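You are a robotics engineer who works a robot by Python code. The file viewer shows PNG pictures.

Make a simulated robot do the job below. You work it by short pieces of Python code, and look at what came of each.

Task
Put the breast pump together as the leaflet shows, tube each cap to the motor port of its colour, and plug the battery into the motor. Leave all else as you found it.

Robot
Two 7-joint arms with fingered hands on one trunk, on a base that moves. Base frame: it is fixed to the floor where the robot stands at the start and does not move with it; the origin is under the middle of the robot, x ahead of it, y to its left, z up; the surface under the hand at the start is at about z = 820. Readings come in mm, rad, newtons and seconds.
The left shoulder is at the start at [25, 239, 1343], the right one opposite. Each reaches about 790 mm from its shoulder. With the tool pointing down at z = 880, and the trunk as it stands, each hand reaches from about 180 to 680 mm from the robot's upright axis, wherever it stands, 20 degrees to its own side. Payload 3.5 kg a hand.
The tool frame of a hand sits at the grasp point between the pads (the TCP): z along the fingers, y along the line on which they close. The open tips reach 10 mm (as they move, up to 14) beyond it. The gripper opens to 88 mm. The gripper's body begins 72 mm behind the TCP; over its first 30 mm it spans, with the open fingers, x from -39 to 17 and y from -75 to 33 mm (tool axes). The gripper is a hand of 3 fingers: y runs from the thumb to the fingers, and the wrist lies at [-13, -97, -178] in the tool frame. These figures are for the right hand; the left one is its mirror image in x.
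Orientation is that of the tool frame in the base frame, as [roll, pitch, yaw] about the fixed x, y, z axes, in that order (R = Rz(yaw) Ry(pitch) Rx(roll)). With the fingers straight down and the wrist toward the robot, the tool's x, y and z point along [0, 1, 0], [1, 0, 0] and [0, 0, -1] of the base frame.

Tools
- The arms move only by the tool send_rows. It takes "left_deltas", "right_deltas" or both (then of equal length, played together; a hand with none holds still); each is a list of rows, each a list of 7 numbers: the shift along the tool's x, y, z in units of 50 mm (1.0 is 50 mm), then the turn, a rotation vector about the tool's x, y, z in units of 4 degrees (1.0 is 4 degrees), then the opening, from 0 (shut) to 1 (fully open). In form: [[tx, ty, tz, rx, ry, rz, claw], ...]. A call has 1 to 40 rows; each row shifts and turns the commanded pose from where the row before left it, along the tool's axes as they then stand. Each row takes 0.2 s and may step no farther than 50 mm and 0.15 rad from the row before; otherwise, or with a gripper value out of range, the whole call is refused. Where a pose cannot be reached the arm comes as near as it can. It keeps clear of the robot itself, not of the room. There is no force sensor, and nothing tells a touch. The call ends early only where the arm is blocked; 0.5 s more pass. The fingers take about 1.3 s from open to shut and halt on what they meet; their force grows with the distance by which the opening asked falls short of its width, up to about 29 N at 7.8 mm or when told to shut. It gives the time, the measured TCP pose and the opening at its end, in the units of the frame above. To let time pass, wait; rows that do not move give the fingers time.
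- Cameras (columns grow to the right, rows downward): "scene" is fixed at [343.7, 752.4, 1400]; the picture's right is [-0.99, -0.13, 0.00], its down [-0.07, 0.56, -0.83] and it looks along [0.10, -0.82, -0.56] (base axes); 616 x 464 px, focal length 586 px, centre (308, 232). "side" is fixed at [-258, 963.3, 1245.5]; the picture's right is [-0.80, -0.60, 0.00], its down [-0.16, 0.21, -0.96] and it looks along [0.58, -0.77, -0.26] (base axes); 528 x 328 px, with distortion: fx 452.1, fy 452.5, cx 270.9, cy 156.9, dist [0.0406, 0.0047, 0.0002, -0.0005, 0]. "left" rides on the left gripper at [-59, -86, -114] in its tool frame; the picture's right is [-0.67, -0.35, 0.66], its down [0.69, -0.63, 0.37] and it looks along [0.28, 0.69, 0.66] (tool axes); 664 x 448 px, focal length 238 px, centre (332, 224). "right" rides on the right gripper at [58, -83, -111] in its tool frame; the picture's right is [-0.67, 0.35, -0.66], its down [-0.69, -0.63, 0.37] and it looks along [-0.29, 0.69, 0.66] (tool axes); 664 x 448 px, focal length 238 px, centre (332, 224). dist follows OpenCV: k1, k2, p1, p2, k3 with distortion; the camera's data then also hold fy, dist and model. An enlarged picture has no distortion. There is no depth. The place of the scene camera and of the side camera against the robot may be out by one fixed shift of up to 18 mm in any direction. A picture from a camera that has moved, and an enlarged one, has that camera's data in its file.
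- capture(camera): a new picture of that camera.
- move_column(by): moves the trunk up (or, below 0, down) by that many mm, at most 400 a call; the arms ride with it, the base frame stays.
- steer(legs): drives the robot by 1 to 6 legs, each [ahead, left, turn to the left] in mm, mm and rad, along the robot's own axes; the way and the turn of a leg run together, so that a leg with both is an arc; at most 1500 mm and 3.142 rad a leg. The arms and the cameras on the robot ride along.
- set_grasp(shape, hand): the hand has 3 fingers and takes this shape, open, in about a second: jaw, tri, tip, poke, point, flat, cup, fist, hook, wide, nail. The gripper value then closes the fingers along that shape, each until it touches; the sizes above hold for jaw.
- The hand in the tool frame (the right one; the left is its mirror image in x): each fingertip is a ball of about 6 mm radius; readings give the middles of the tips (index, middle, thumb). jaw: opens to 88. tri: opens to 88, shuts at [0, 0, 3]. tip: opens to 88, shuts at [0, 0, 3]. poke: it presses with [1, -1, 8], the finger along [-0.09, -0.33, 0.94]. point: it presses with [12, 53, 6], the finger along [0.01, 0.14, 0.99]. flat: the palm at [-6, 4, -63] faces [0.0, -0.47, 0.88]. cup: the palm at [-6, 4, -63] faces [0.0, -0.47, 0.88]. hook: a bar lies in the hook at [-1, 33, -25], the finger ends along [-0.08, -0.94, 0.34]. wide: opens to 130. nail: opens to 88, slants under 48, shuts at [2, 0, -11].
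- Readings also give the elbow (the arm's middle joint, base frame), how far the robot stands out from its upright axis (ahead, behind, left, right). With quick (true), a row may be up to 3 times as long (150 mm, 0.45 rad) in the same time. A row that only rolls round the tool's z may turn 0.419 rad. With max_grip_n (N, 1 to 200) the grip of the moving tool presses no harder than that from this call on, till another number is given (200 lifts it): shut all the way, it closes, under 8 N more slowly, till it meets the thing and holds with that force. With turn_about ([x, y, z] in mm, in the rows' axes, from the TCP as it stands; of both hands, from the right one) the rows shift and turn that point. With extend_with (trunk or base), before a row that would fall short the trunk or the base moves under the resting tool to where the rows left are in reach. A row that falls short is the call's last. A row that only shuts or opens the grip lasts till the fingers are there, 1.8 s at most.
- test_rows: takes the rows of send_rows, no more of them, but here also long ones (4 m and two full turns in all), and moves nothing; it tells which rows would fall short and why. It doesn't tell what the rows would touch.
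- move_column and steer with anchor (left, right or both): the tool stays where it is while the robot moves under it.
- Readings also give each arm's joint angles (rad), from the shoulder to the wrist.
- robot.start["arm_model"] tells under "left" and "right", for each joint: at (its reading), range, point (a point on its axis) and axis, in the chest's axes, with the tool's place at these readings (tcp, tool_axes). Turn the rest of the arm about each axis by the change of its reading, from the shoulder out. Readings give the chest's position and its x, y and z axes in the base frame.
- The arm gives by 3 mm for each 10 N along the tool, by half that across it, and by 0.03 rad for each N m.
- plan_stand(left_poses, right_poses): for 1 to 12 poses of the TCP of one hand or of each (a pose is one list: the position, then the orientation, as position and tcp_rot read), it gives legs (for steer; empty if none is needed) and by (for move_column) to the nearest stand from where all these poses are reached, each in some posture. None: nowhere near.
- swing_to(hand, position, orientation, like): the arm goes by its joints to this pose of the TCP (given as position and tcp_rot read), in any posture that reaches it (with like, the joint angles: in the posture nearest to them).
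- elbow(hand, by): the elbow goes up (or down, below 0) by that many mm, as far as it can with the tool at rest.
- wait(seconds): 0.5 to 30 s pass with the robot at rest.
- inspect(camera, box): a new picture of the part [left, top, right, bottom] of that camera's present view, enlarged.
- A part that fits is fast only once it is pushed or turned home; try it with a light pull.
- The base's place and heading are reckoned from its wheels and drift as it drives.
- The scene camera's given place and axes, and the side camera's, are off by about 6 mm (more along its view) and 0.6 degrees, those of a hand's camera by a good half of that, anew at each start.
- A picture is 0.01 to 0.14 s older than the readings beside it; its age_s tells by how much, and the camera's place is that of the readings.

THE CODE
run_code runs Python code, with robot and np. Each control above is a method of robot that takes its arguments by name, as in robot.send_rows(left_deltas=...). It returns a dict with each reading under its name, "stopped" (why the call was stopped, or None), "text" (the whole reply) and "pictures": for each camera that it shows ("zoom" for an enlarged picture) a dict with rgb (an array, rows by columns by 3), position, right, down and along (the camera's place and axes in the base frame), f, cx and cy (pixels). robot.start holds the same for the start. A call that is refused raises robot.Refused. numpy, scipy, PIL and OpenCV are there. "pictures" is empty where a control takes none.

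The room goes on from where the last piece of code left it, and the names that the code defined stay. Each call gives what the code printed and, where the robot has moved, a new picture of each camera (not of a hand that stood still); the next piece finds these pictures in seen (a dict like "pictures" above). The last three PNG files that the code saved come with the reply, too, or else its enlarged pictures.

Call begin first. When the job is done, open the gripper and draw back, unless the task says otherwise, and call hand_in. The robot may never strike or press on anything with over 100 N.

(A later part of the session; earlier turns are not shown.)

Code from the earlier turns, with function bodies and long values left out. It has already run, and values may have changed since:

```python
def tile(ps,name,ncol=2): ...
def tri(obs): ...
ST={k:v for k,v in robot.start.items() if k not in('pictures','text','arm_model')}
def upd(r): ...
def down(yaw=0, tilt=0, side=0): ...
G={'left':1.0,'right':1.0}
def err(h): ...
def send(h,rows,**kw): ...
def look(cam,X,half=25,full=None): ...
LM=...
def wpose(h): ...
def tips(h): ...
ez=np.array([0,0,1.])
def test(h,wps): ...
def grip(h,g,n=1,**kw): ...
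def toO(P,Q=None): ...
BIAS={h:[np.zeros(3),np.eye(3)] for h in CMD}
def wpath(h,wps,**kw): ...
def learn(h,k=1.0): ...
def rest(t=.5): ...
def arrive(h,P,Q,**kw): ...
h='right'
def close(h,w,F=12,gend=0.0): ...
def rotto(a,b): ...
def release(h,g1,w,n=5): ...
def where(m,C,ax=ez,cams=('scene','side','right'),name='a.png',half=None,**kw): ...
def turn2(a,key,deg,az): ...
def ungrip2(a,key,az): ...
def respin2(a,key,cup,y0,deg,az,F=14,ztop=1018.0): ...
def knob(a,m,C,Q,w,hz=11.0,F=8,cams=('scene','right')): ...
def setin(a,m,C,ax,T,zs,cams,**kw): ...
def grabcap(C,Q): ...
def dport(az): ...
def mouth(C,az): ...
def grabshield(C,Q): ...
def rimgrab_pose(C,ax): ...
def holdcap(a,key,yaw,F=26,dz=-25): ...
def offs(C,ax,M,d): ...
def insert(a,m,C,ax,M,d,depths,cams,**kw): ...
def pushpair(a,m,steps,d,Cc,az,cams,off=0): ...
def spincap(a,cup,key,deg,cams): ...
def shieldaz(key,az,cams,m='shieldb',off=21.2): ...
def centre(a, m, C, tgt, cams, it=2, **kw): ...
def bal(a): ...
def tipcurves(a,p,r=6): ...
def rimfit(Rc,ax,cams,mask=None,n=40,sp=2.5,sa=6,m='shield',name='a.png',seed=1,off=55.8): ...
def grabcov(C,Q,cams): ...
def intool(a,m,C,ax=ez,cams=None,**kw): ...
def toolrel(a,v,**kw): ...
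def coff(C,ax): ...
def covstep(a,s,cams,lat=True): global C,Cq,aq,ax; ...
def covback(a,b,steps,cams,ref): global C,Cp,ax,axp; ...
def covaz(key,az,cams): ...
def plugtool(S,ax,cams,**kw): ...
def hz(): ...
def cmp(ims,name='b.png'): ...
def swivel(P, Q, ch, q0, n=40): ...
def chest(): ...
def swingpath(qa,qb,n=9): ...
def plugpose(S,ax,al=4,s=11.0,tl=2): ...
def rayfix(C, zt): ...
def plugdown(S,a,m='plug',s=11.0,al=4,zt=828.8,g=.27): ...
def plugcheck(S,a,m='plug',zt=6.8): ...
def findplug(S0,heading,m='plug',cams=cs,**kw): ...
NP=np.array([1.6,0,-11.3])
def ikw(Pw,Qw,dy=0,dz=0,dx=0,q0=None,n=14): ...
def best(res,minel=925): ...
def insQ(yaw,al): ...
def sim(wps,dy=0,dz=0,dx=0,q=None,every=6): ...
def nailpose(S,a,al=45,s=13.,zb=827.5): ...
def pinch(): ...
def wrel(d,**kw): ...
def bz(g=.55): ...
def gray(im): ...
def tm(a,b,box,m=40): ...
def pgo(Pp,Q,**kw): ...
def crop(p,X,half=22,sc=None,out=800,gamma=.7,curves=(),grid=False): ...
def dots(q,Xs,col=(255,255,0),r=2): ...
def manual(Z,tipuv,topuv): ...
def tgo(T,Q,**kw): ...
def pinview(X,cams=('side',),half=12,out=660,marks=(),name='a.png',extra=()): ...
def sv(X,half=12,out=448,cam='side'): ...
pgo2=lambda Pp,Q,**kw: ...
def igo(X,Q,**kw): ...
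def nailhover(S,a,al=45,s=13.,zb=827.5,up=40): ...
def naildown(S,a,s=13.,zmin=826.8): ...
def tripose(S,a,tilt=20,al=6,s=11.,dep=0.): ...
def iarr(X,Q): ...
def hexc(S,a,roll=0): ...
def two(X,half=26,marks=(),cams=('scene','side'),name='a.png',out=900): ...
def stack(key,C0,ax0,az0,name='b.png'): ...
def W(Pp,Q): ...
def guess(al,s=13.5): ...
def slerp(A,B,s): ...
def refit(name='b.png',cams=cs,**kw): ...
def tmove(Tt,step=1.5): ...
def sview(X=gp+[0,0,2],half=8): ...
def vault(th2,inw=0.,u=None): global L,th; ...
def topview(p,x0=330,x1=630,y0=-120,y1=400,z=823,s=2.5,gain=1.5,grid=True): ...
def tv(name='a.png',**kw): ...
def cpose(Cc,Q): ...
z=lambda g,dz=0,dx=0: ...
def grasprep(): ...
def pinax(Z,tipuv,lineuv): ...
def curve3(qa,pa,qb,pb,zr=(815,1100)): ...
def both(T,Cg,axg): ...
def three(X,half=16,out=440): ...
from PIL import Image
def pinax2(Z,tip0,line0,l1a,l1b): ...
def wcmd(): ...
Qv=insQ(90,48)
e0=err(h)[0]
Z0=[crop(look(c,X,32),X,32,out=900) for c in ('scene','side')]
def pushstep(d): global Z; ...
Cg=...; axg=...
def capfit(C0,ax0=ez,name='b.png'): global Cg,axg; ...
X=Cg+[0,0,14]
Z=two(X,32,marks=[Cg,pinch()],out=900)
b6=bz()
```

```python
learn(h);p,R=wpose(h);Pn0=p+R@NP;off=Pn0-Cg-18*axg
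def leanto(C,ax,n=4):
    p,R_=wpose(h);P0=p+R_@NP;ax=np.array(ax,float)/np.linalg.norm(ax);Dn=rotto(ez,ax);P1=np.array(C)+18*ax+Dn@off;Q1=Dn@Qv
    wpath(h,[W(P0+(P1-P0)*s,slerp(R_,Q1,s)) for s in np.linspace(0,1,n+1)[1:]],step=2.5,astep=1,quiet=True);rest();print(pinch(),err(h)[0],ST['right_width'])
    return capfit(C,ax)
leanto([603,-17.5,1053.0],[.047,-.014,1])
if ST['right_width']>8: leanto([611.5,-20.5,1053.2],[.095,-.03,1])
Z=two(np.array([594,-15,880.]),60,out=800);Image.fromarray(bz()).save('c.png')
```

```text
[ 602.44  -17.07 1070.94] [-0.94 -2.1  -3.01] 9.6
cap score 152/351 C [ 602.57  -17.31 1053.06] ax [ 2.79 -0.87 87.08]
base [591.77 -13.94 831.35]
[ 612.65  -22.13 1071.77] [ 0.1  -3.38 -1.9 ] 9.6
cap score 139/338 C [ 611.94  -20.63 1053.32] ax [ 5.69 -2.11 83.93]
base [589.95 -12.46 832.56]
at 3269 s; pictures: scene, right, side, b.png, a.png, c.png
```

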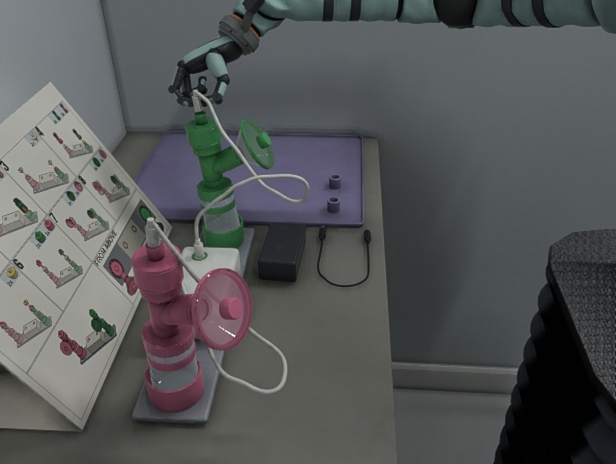

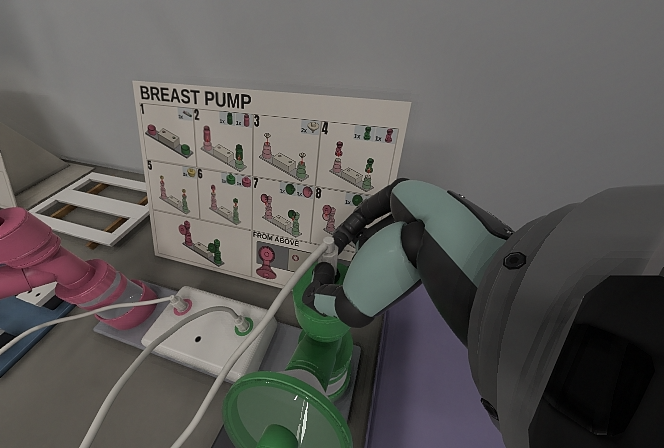

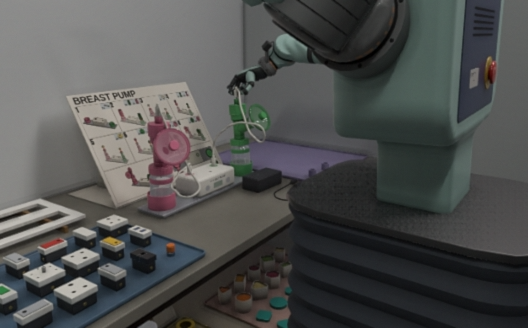

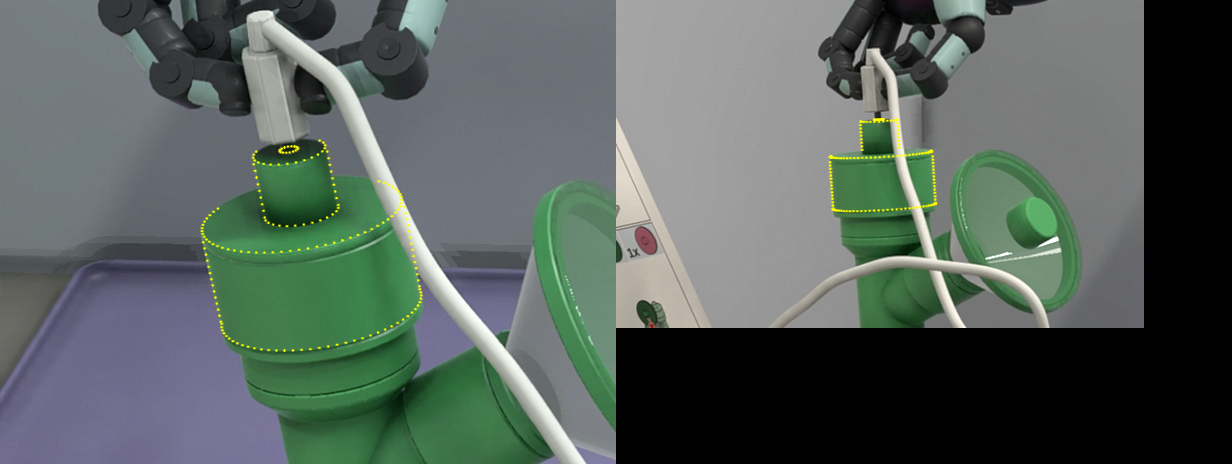

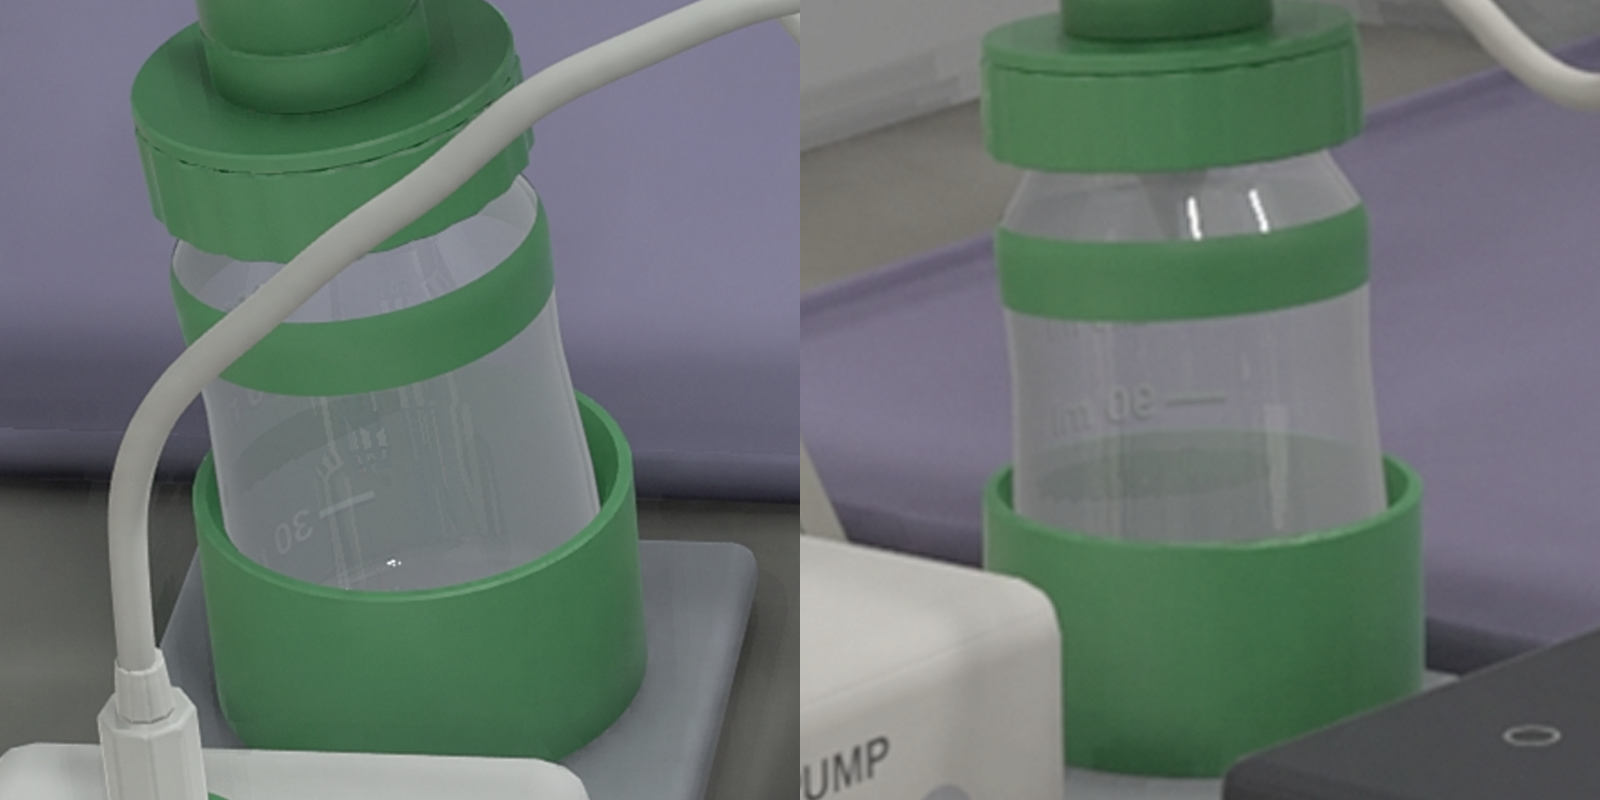

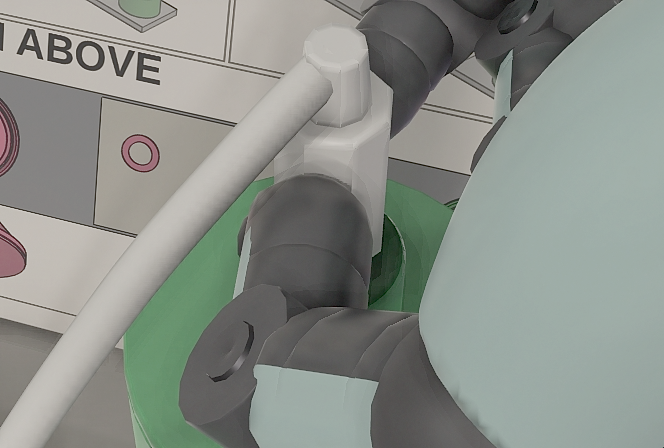

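```python
leanto([600,-16.3,1053.0],[.045,-.017,1])
leanto([590.3,-12.7,1052.3],[0,0,1])
release(h,.30,10);upd(robot.wait(seconds=2))
capfit(Cg,axg)
X=Cg+[0,0,14];Z=two(X,32,marks=[Cg,pinch()],out=900);print(pinch())
```

```text
[ 599.54  -17.98 1071.3 ] [-0.73 -3.57 -2.23] 9.7
cap score 156/351 C [ 600.07  -16.67 1052.88] ax [ 2.45 -0.6  87.48]
base [590.58 -14.33 831.09]
[ 590.25  -13.94 1070.84] [ 0.3  -3.49 -2.31] 9.4
cap score 169/371 C [ 590.52  -13.6  1052.23] ax [-0.79  0.41 89.11]
base [593.59 -15.21 830.25]
right open 26.7
cap score 170/371 C [ 590.31  -13.86 1052.26] ax [-0.91  0.32 89.03]
base [593.85 -15.11 830.3 ]
[ 590.35  -14.67 1068.15]
at 3277 s; pictures: scene, right, side, b.png, a.png
```

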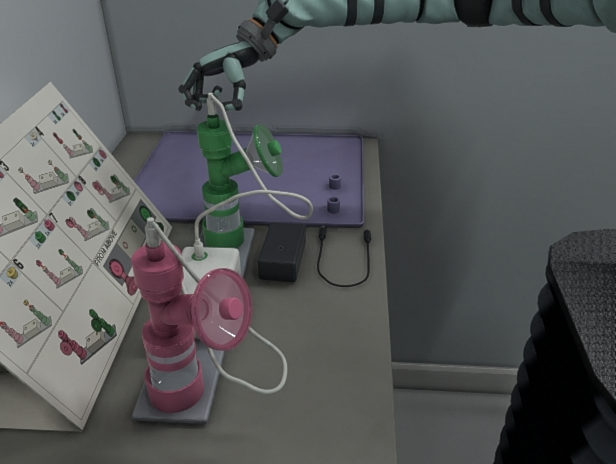

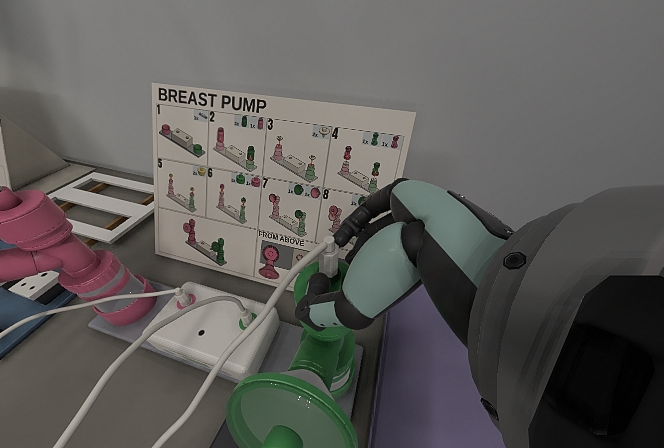

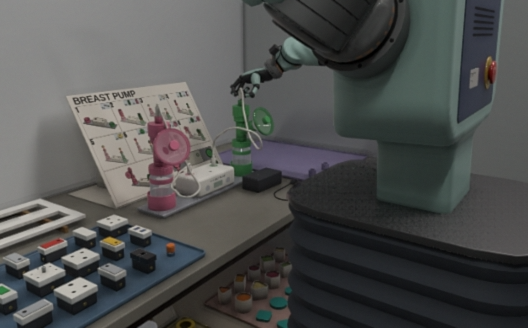

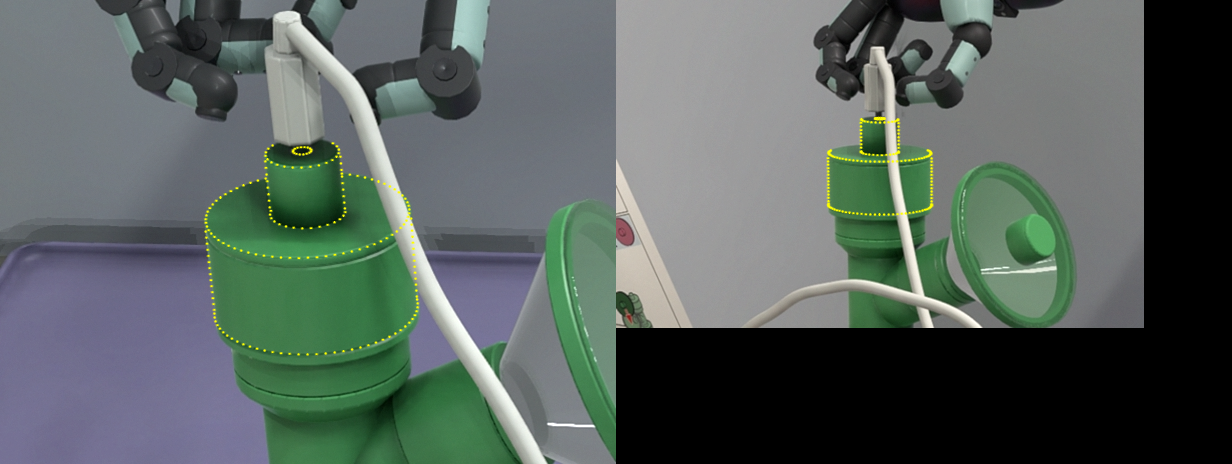

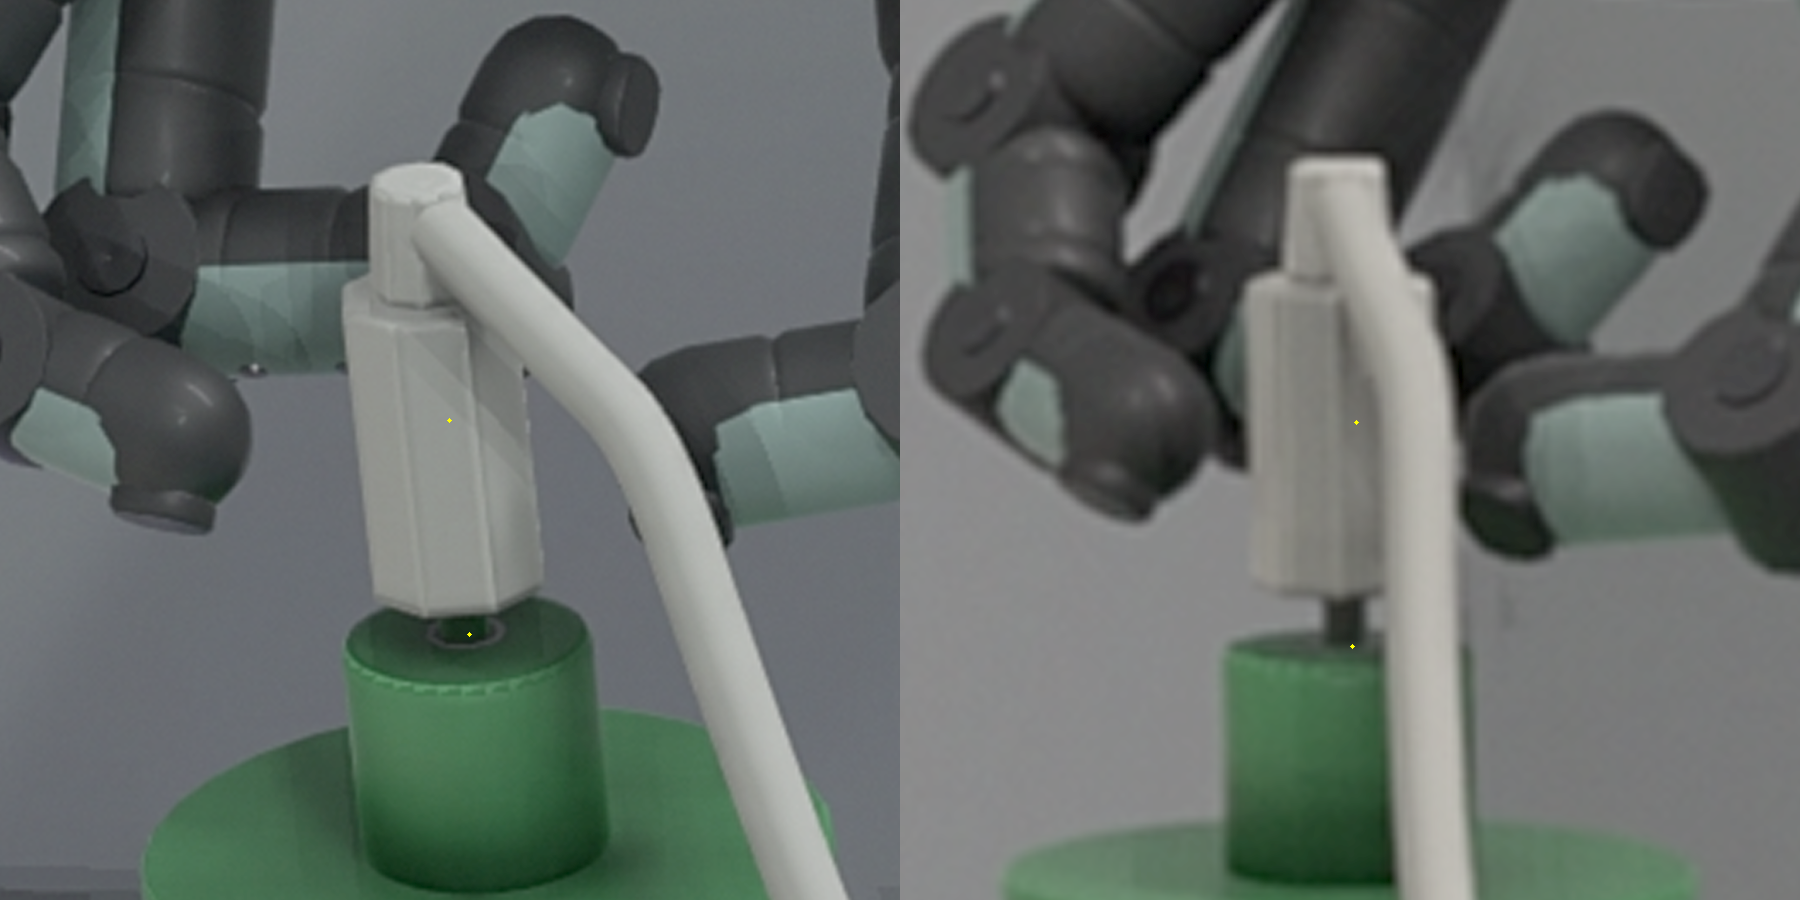

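```python
p,R=wpose(h)
wrel(-R[:,2]*15,step=4);wrel(-R[:,2]*25+[0,0,25],step=8)
upd(robot.set_grasp(shape='tri',hand=h));G[h]=1.0
grip(h,0.0,3,max_grip_n=200)
capfit(Cg,axg)
X=Cg+[0,0,14];Z=two(X,32,marks=[Cg],out=900)
f=np.array(ST['right_fingertips']);print(f)
for yaw in (-30,0,30,60):
    Qp=down(yaw,0,0);print(yaw,test(h,[toO(Cg+[0,0,90],Qp),toO(Cg+[0,0,30],Qp)]))
```

```text
right width 0.0 [[6.5, -0.7, 1.6], [-7.3, -0.8, 1.5], [-0.3, 0.9, -0.6]]
cap score 184/370 C [ 590.39  -14.02 1052.25] ax [-0.84  0.31 89.1 ]
base [593.65 -15.22 830.28]
[[ 6.5 -0.7  1.6]
 [-7.3 -0.8  1.5]
 [-0.3  0.9 -0.6]]
-30 every row is in reach
0 every row is in reach
30 every row is in reach
60 every row is in reach
at 3286 s; pictures: scene, right, side, b.png, a.png
```

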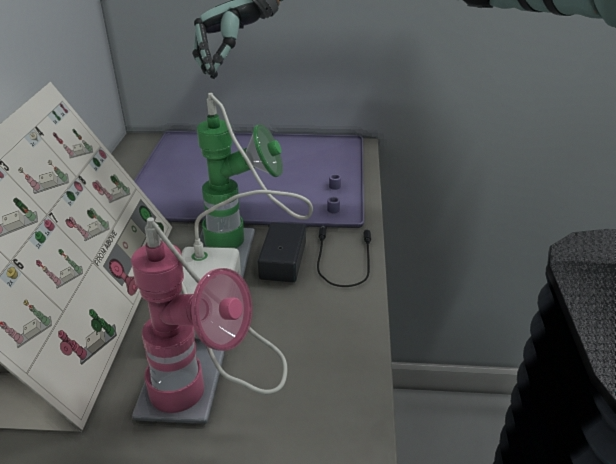

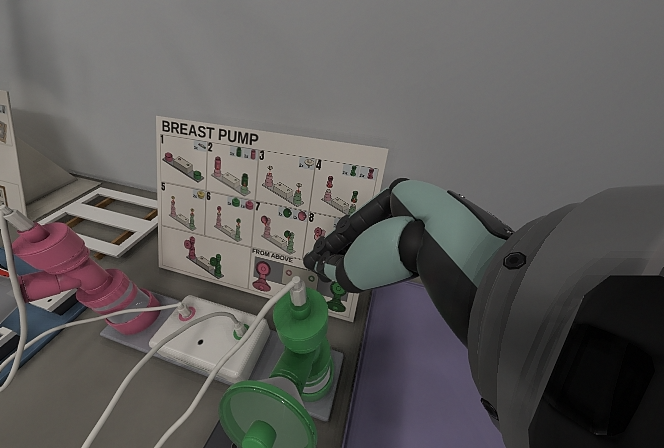

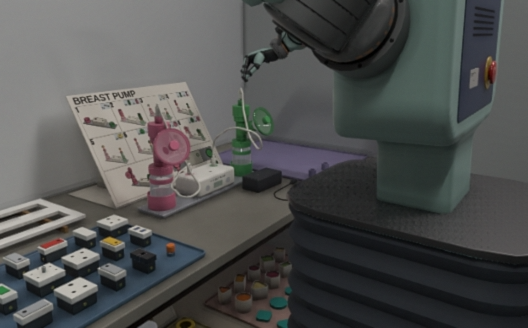

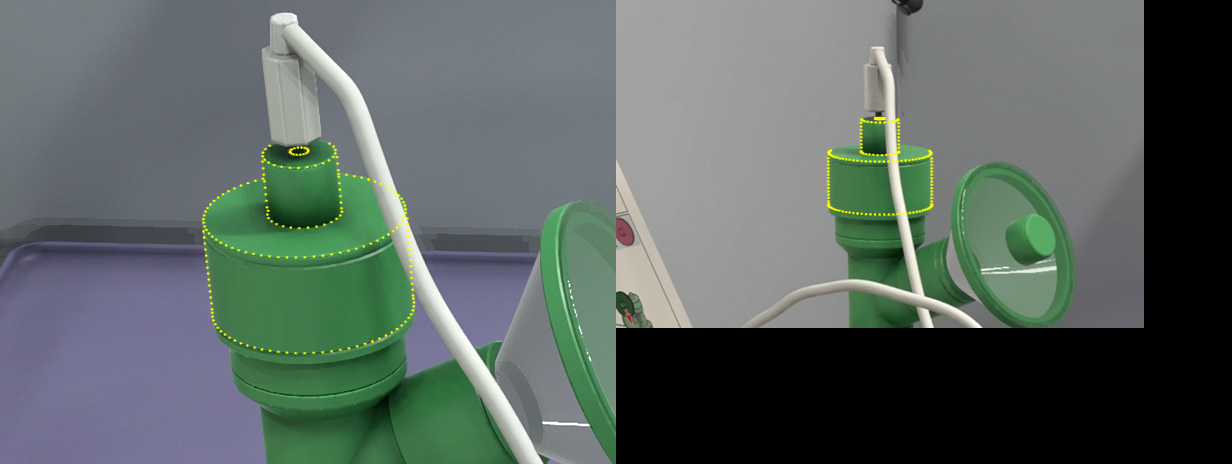

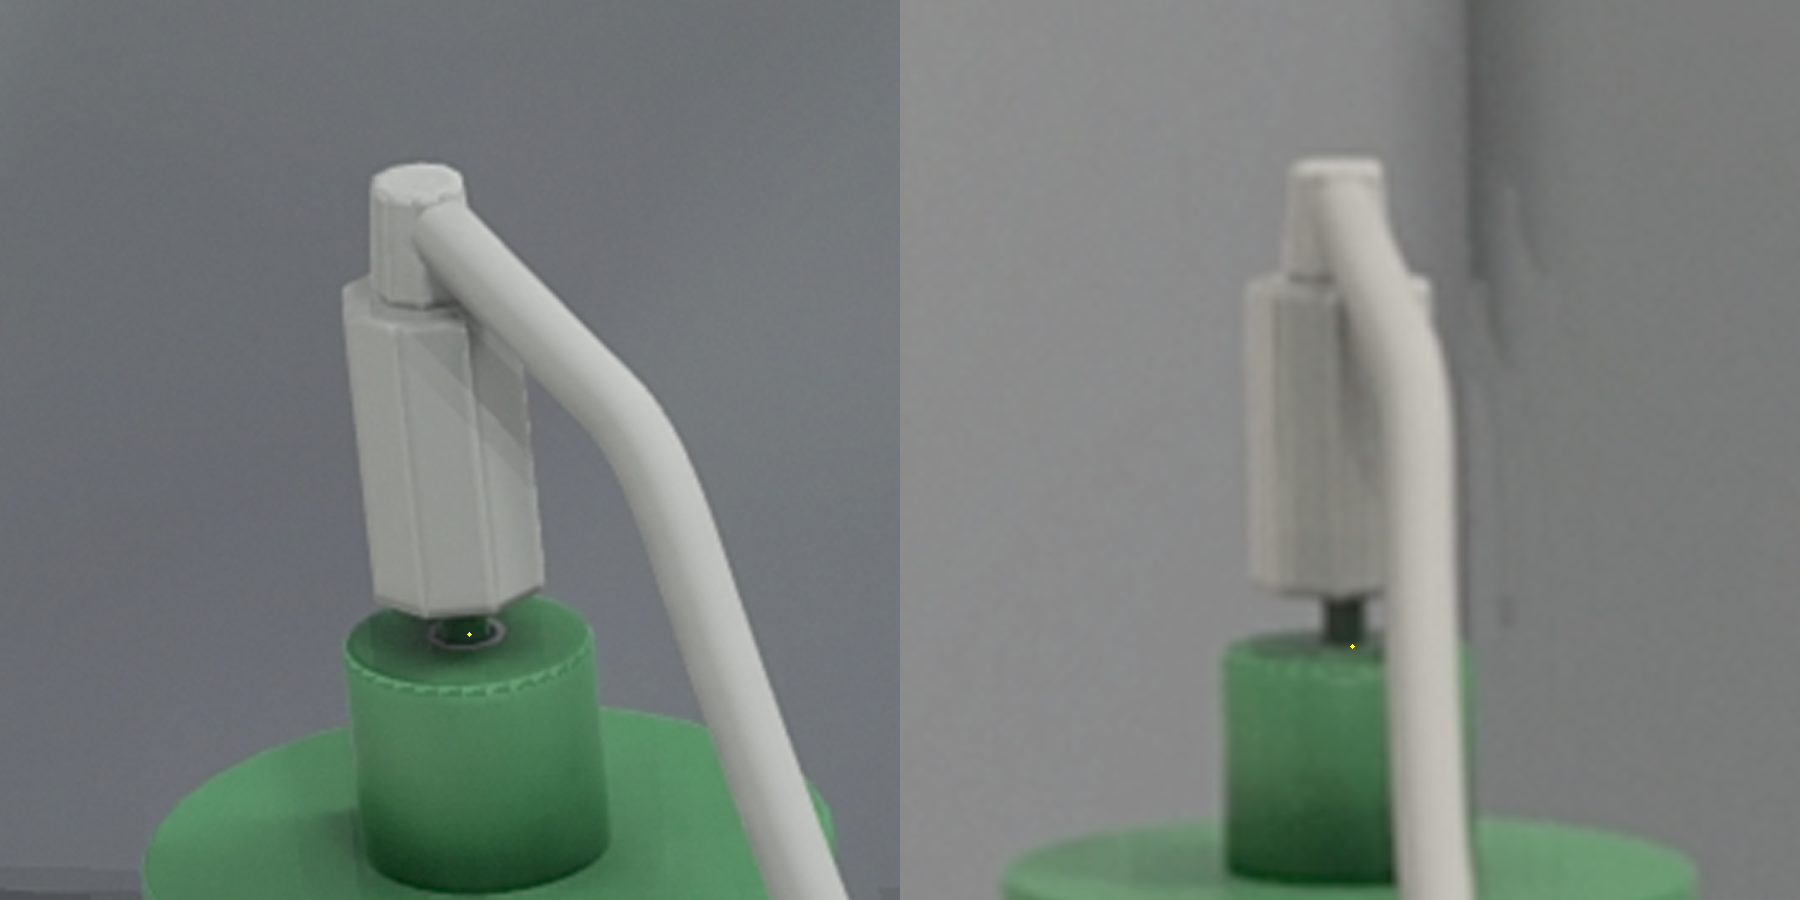

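```python
U,e=tri([(Z[0],416,183),(Z[1],436,166)]);print(U,e)
wrel([0,0,25],step=10)
upd(robot.set_grasp(shape='jaw',hand=h));G[h]=1.0
grip(h,0.0,3,max_grip_n=200)
Qp=down(13,0,0);p,R=wpose(h)
wpath(h,[(p+[0,0,10],slerp(R,Qp,.5)),(U+[0,-5,50],Qp)],step=15,astep=4,quiet=True);rest()
def pocket():
    f=np.array(ST['right_fingertips']);A=2*(f[1:,:2]-f[0,:2]);b=(f[1:,:2]**2).sum(1)-(f[0,:2]**2).sum();c=np.linalg.solve(A,b);return np.r_[c,f[:,2].mean()],np.linalg.norm(f[0,:2]-c)
pk,rr=pocket();print(ST['right_fingertips'],pk,rr)
arrive(h,U+[0,0,14]-Qp@pk,Qp,step=8)
X=U+[0,0,-8];Z=two(X,32,marks=[U]+list(tips(h)),out=900)
```

```text
[ 590.52  -13.04 1086.43] [0. 0.]
right width 0.0 [[6.0, -1.8, 1.5], [-8.5, 0.5, 2.7], [-1.8, 0.9, 0.3]]
[[4.4, -3.3, 0.4], [-8.5, 0.5, 2.7], [-2.1, 2.1, -0.3]] [-3.44 -6.13  0.93] 8.337328589984665
right arrived [ 596.32   -8.27 1101.2 ] off [ 0.61  0.04 -0.17] [0.2  0.14 0.11] elb [242.8, -168.8, 1255.2]
at 3299 s; pictures: scene, right, side, a.png
```

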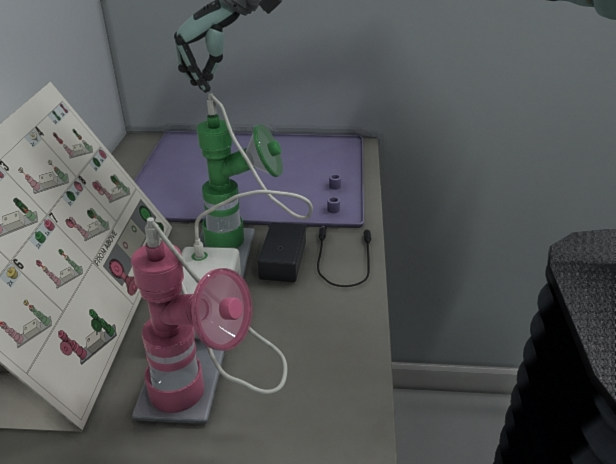

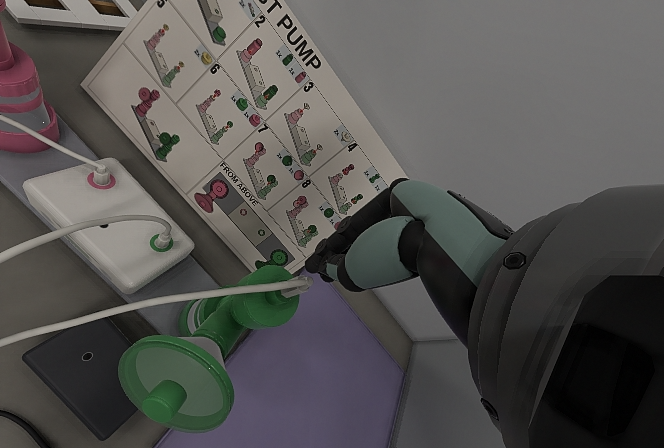

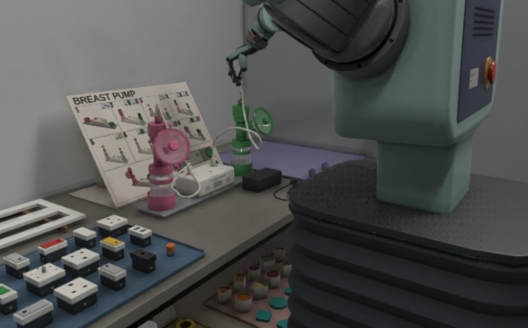

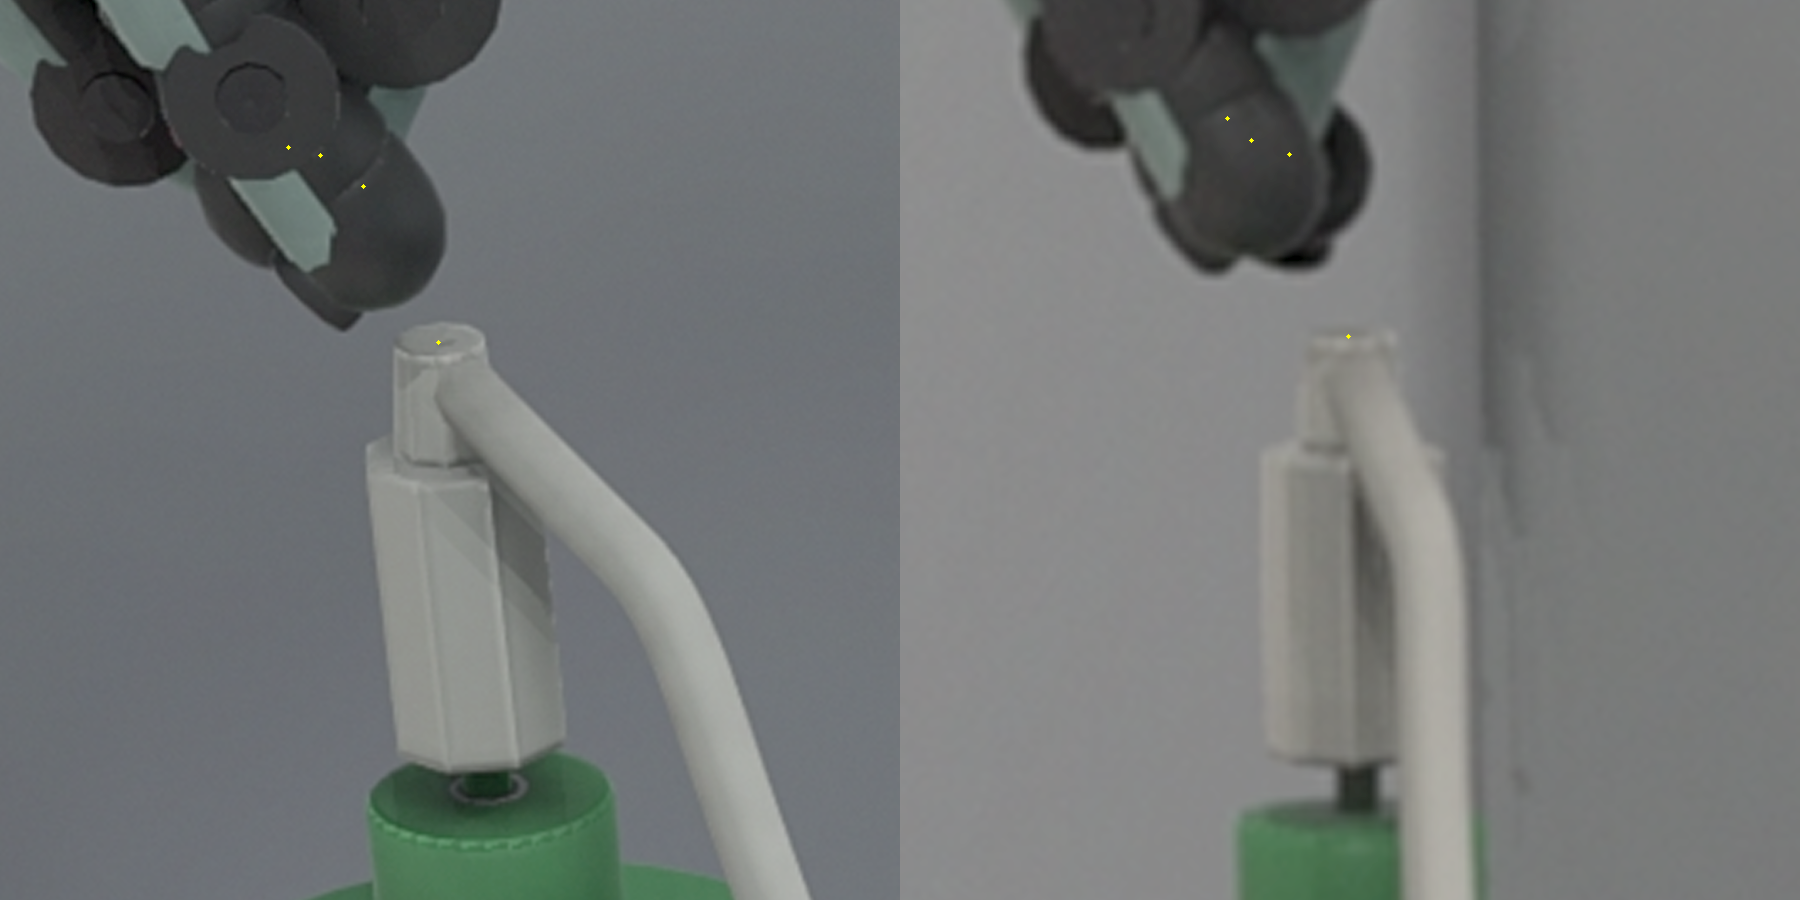

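```python
wrel([0,0,10]);grip(h,.15,3)
for g in (.03,.005):
    grip(h,g,4);print(pocket())
    if g>.01: grip(h,.15,3)
```

```text
right width 11.3 [[4.9, 13.0, 2.9], [-10.2, 11.8, 3.6], [-0.2, -12.7, 3.1]]
right width 1.9 [[5.6, 7.8, 1.9], [-9.6, 7.5, 2.9], [-0.1, -6.3, 3.6]]
(array([-1.9 ,  2.63,  2.8 ]), np.float64(9.109945171139895))
right width 12.3 [[5.1, 12.7, 2.7], [-9.9, 12.2, 3.0], [-0.3, -13.5, 3.5]]
right width 0.0 [[5.0, -2.5, 1.3], [-10.5, 0.4, 2.3], [-2.4, 3.3, -0.3]]
(array([-3.66, -5.93,  1.1 ]), np.float64(9.318878319589661))
at 3305 s; pictures: scene, right, side
```

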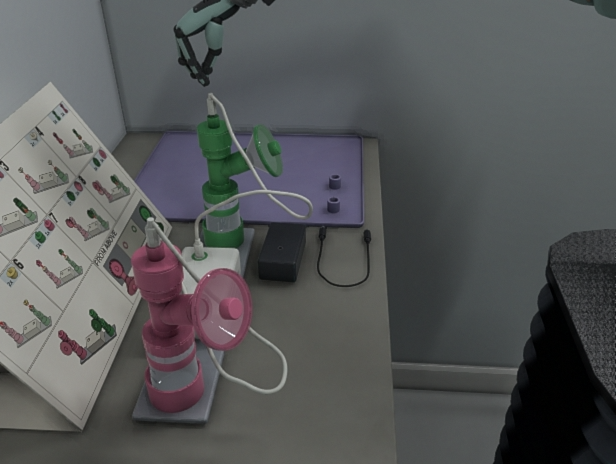

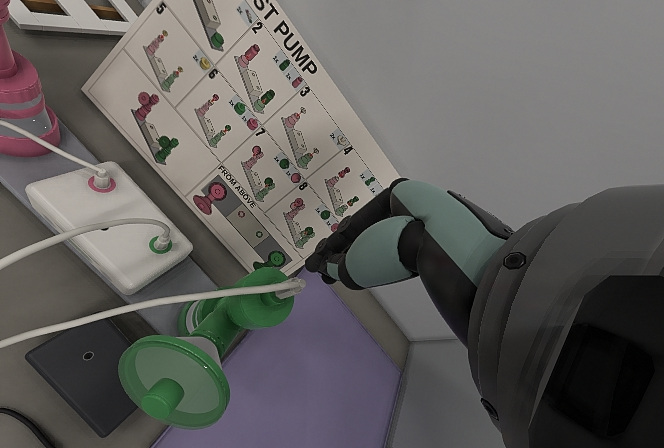

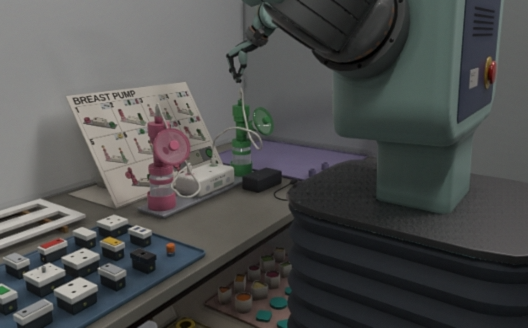

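```python
grip(h,.15,3);grip(h,.025,5);pk,rr=pocket();print(pk,rr)
arrive(h,U+[0,0,10]-Qp@pk,Qp,step=8)
p,R=wpose(h)
Z=two(X,32,marks=[U,p+R@pk]+list(tips(h)),out=900);Image.fromarray(bz()).save('c.png')
```

```text
right width 14.3 [[5.2, 11.5, 3.5], [-8.3, 11.7, 3.4], [0.8, -14.5, 1.9]]
right width 1.6 [[5.3, 6.7, 4.1], [-9.1, 6.9, 3.8], [0.7, -7.7, 3.5]]
[-1.98  1.09  3.8 ] 9.189855056097626
right arrived [ 587.02  -10.17 1098.4 ] off [-1.99  1.19 -1.83] [-0.37  0.07  0.11] elb [241.9, -171.4, 1254.7]
at 3313 s; pictures: scene, right, side, a.png, c.png
```

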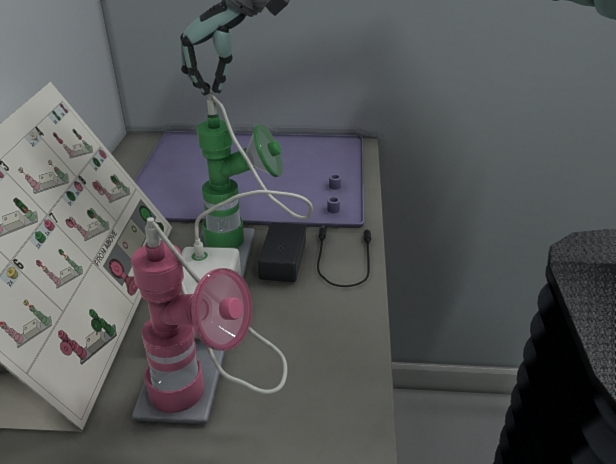

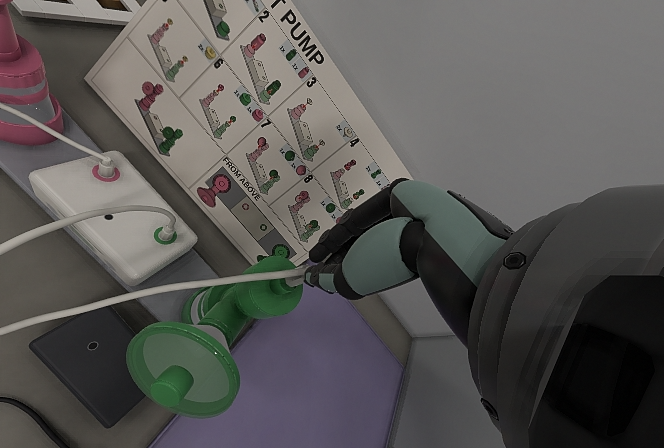

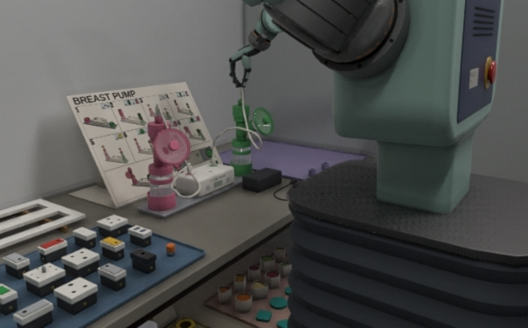

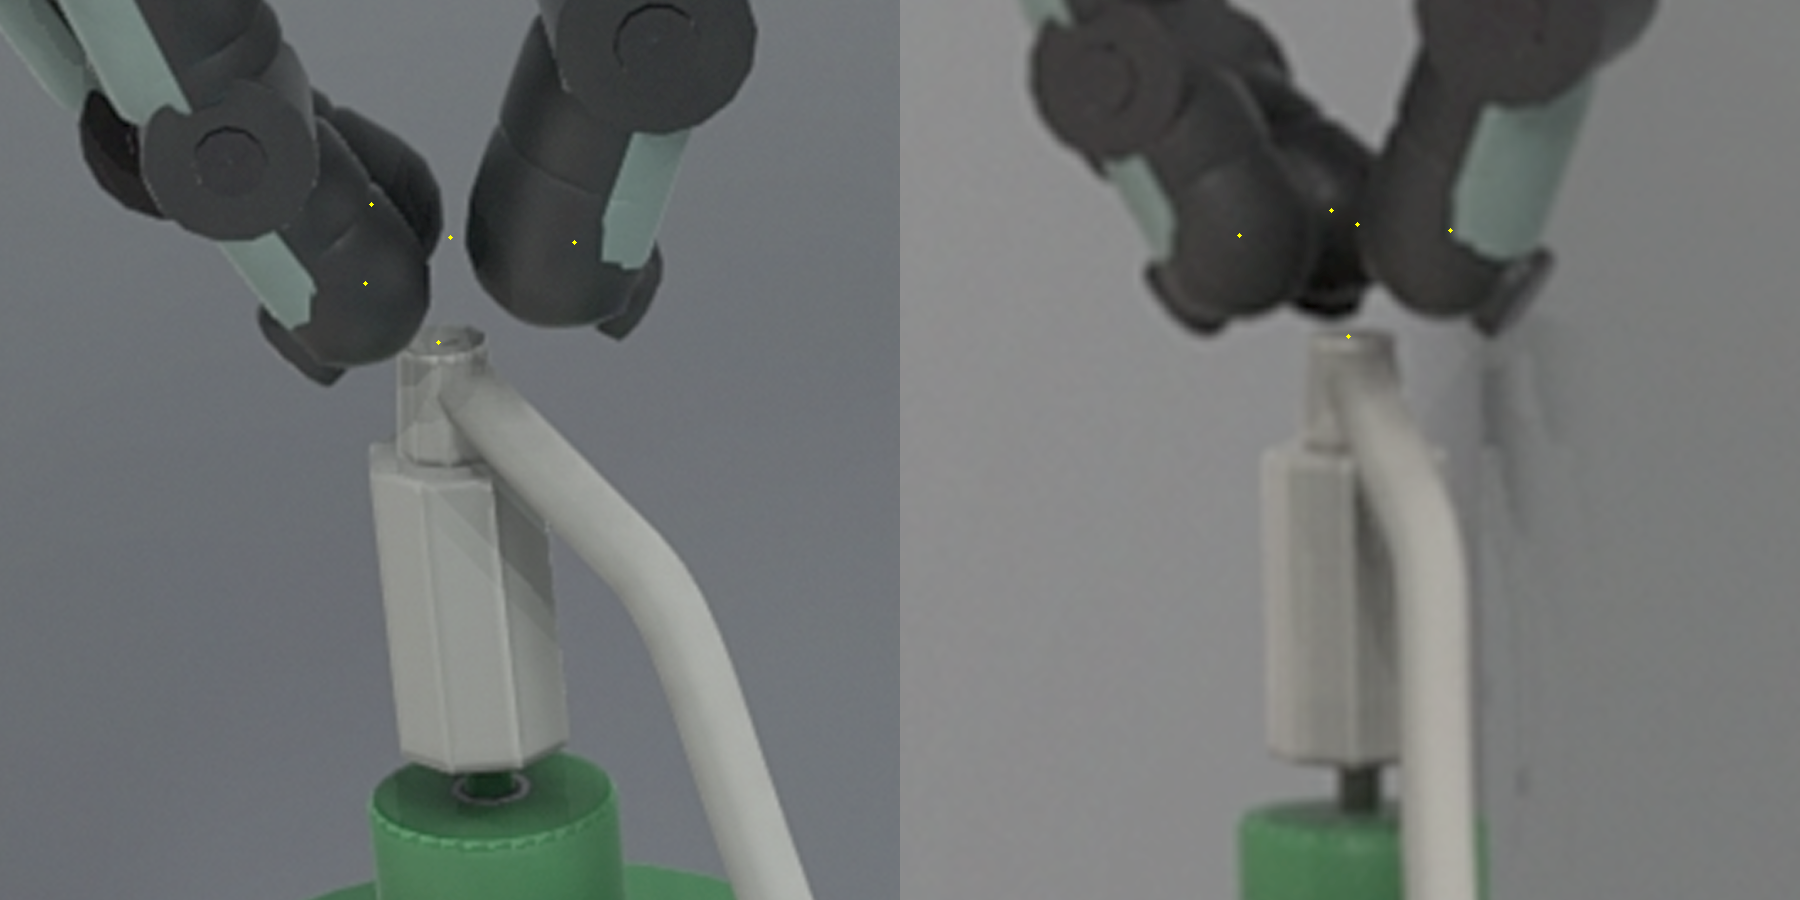

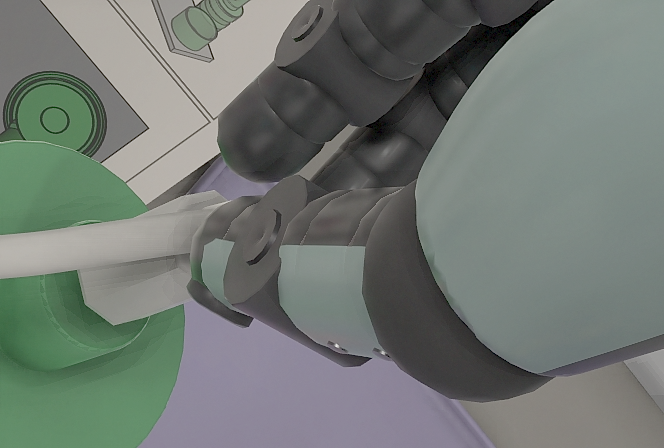

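```python
X=Cg+[0,0,14];Z0=[crop(look(c,X,32),X,32,out=900) for c in ('scene','side')];e0=err(h)[0];print(e0,BIAS[h][0])
def pushstep(d):
    global Z
    wrel(d);e=err(h)[0]-e0
    Z=[crop(look(c,X,32),X,32,out=900) for c in ('scene','side')]
    s0=tm(Z0[0]['rgb'],Z[0]['rgb'],(330,700,630,890),60);s1=tm(Z0[1]['rgb'],Z[1]['rgb'],(290,700,420,890),60);s2=tm(Z0[1]['rgb'],Z[1]['rgb'],(330,540,480,600),70)
    print(e,'cap',s0,s1,'plug',s2,ST['right_width'],ST['right_fingertips']);return e,s0,s1,s2
for d in (3,2,2,1.5,1.5,1.5,1.5):
    e,s0,s1,s2=pushstep([0,0,-d])
    if e[2]>7 or abs(s0[0])>35 or abs(s1[0])>35 or abs(s0[1])>25: break
tile(Z,'a.png',2)
```

```text
[-0.81 -1.71 -3.29] [ 0.19 -2.31 -2.37]
[ 0.9 -0.9  0.1] cap [ 0.87 -0.01  1.  ] [ 0.57 -0.08  1.  ] plug [ 1.29 -0.16  1.  ] 1.6 [[5.3, 6.7, 4.1], [-9.1, 6.9, 3.8], [0.7, -7.7, 3.5]]
[ 0.9 -2.7 -0.3] cap [1.95 0.07 1.  ] [ 1.37 -0.21  1.  ] plug [ 1.96 -0.17  1.  ] 1.6 [[5.3, 6.7, 4.1], [-9.1, 6.9, 3.8], [0.7, -7.7, 3.5]]
[ 1.4 -2.7  0.1] cap [-2.21 -1.93  1.  ] [ 0.26 -0.67  1.  ] plug [ 1.76 -0.25  0.98] 1.6 [[5.3, 6.7, 4.1], [-9.1, 6.9, 3.8], [0.7, -7.7, 3.5]]
[ 1.2 -2.1 -0.5] cap [4.88 0.62 0.99] [3.13 0.18 1.  ] plug [4.15 1.01 0.99] 2.5 [[5.3, 6.7, 4.1], [-9.1, 6.9, 3.8], [0.1, -7.3, 1.7]]
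[ 0.8 -1.8  0.5] cap [-4.7   0.35  0.98] [-2.56 -0.24  1.  ] plug [-3.13  0.85  0.98] 3.5 [[5.3, 6.7, 4.1], [-9.4, 6.9, 2.5], [0.3, -7.6, 1.9]]
[ 0.7 -1.4  1.9] cap [-0.8   4.35  0.95] [-1.74  1.78  1.  ] plug [-4.96  3.13  0.95] 3.2 [[4.2, 6.9, 3.1], [-8.9, 7.4, 3.0], [1.1, -8.3, 3.2]]
[ 1.2 -1.9  1.7] cap [-15.88   4.42   0.88] [-9.6   1.02  1.  ] plug [-14.39   2.24   0.95] 2.2 [[5.2, 7.1, 4.0], [-9.9, 6.6, 3.3], [0.1, -7.4, 2.4]]
at 3322 s; pictures: scene, right, side, a.png
```

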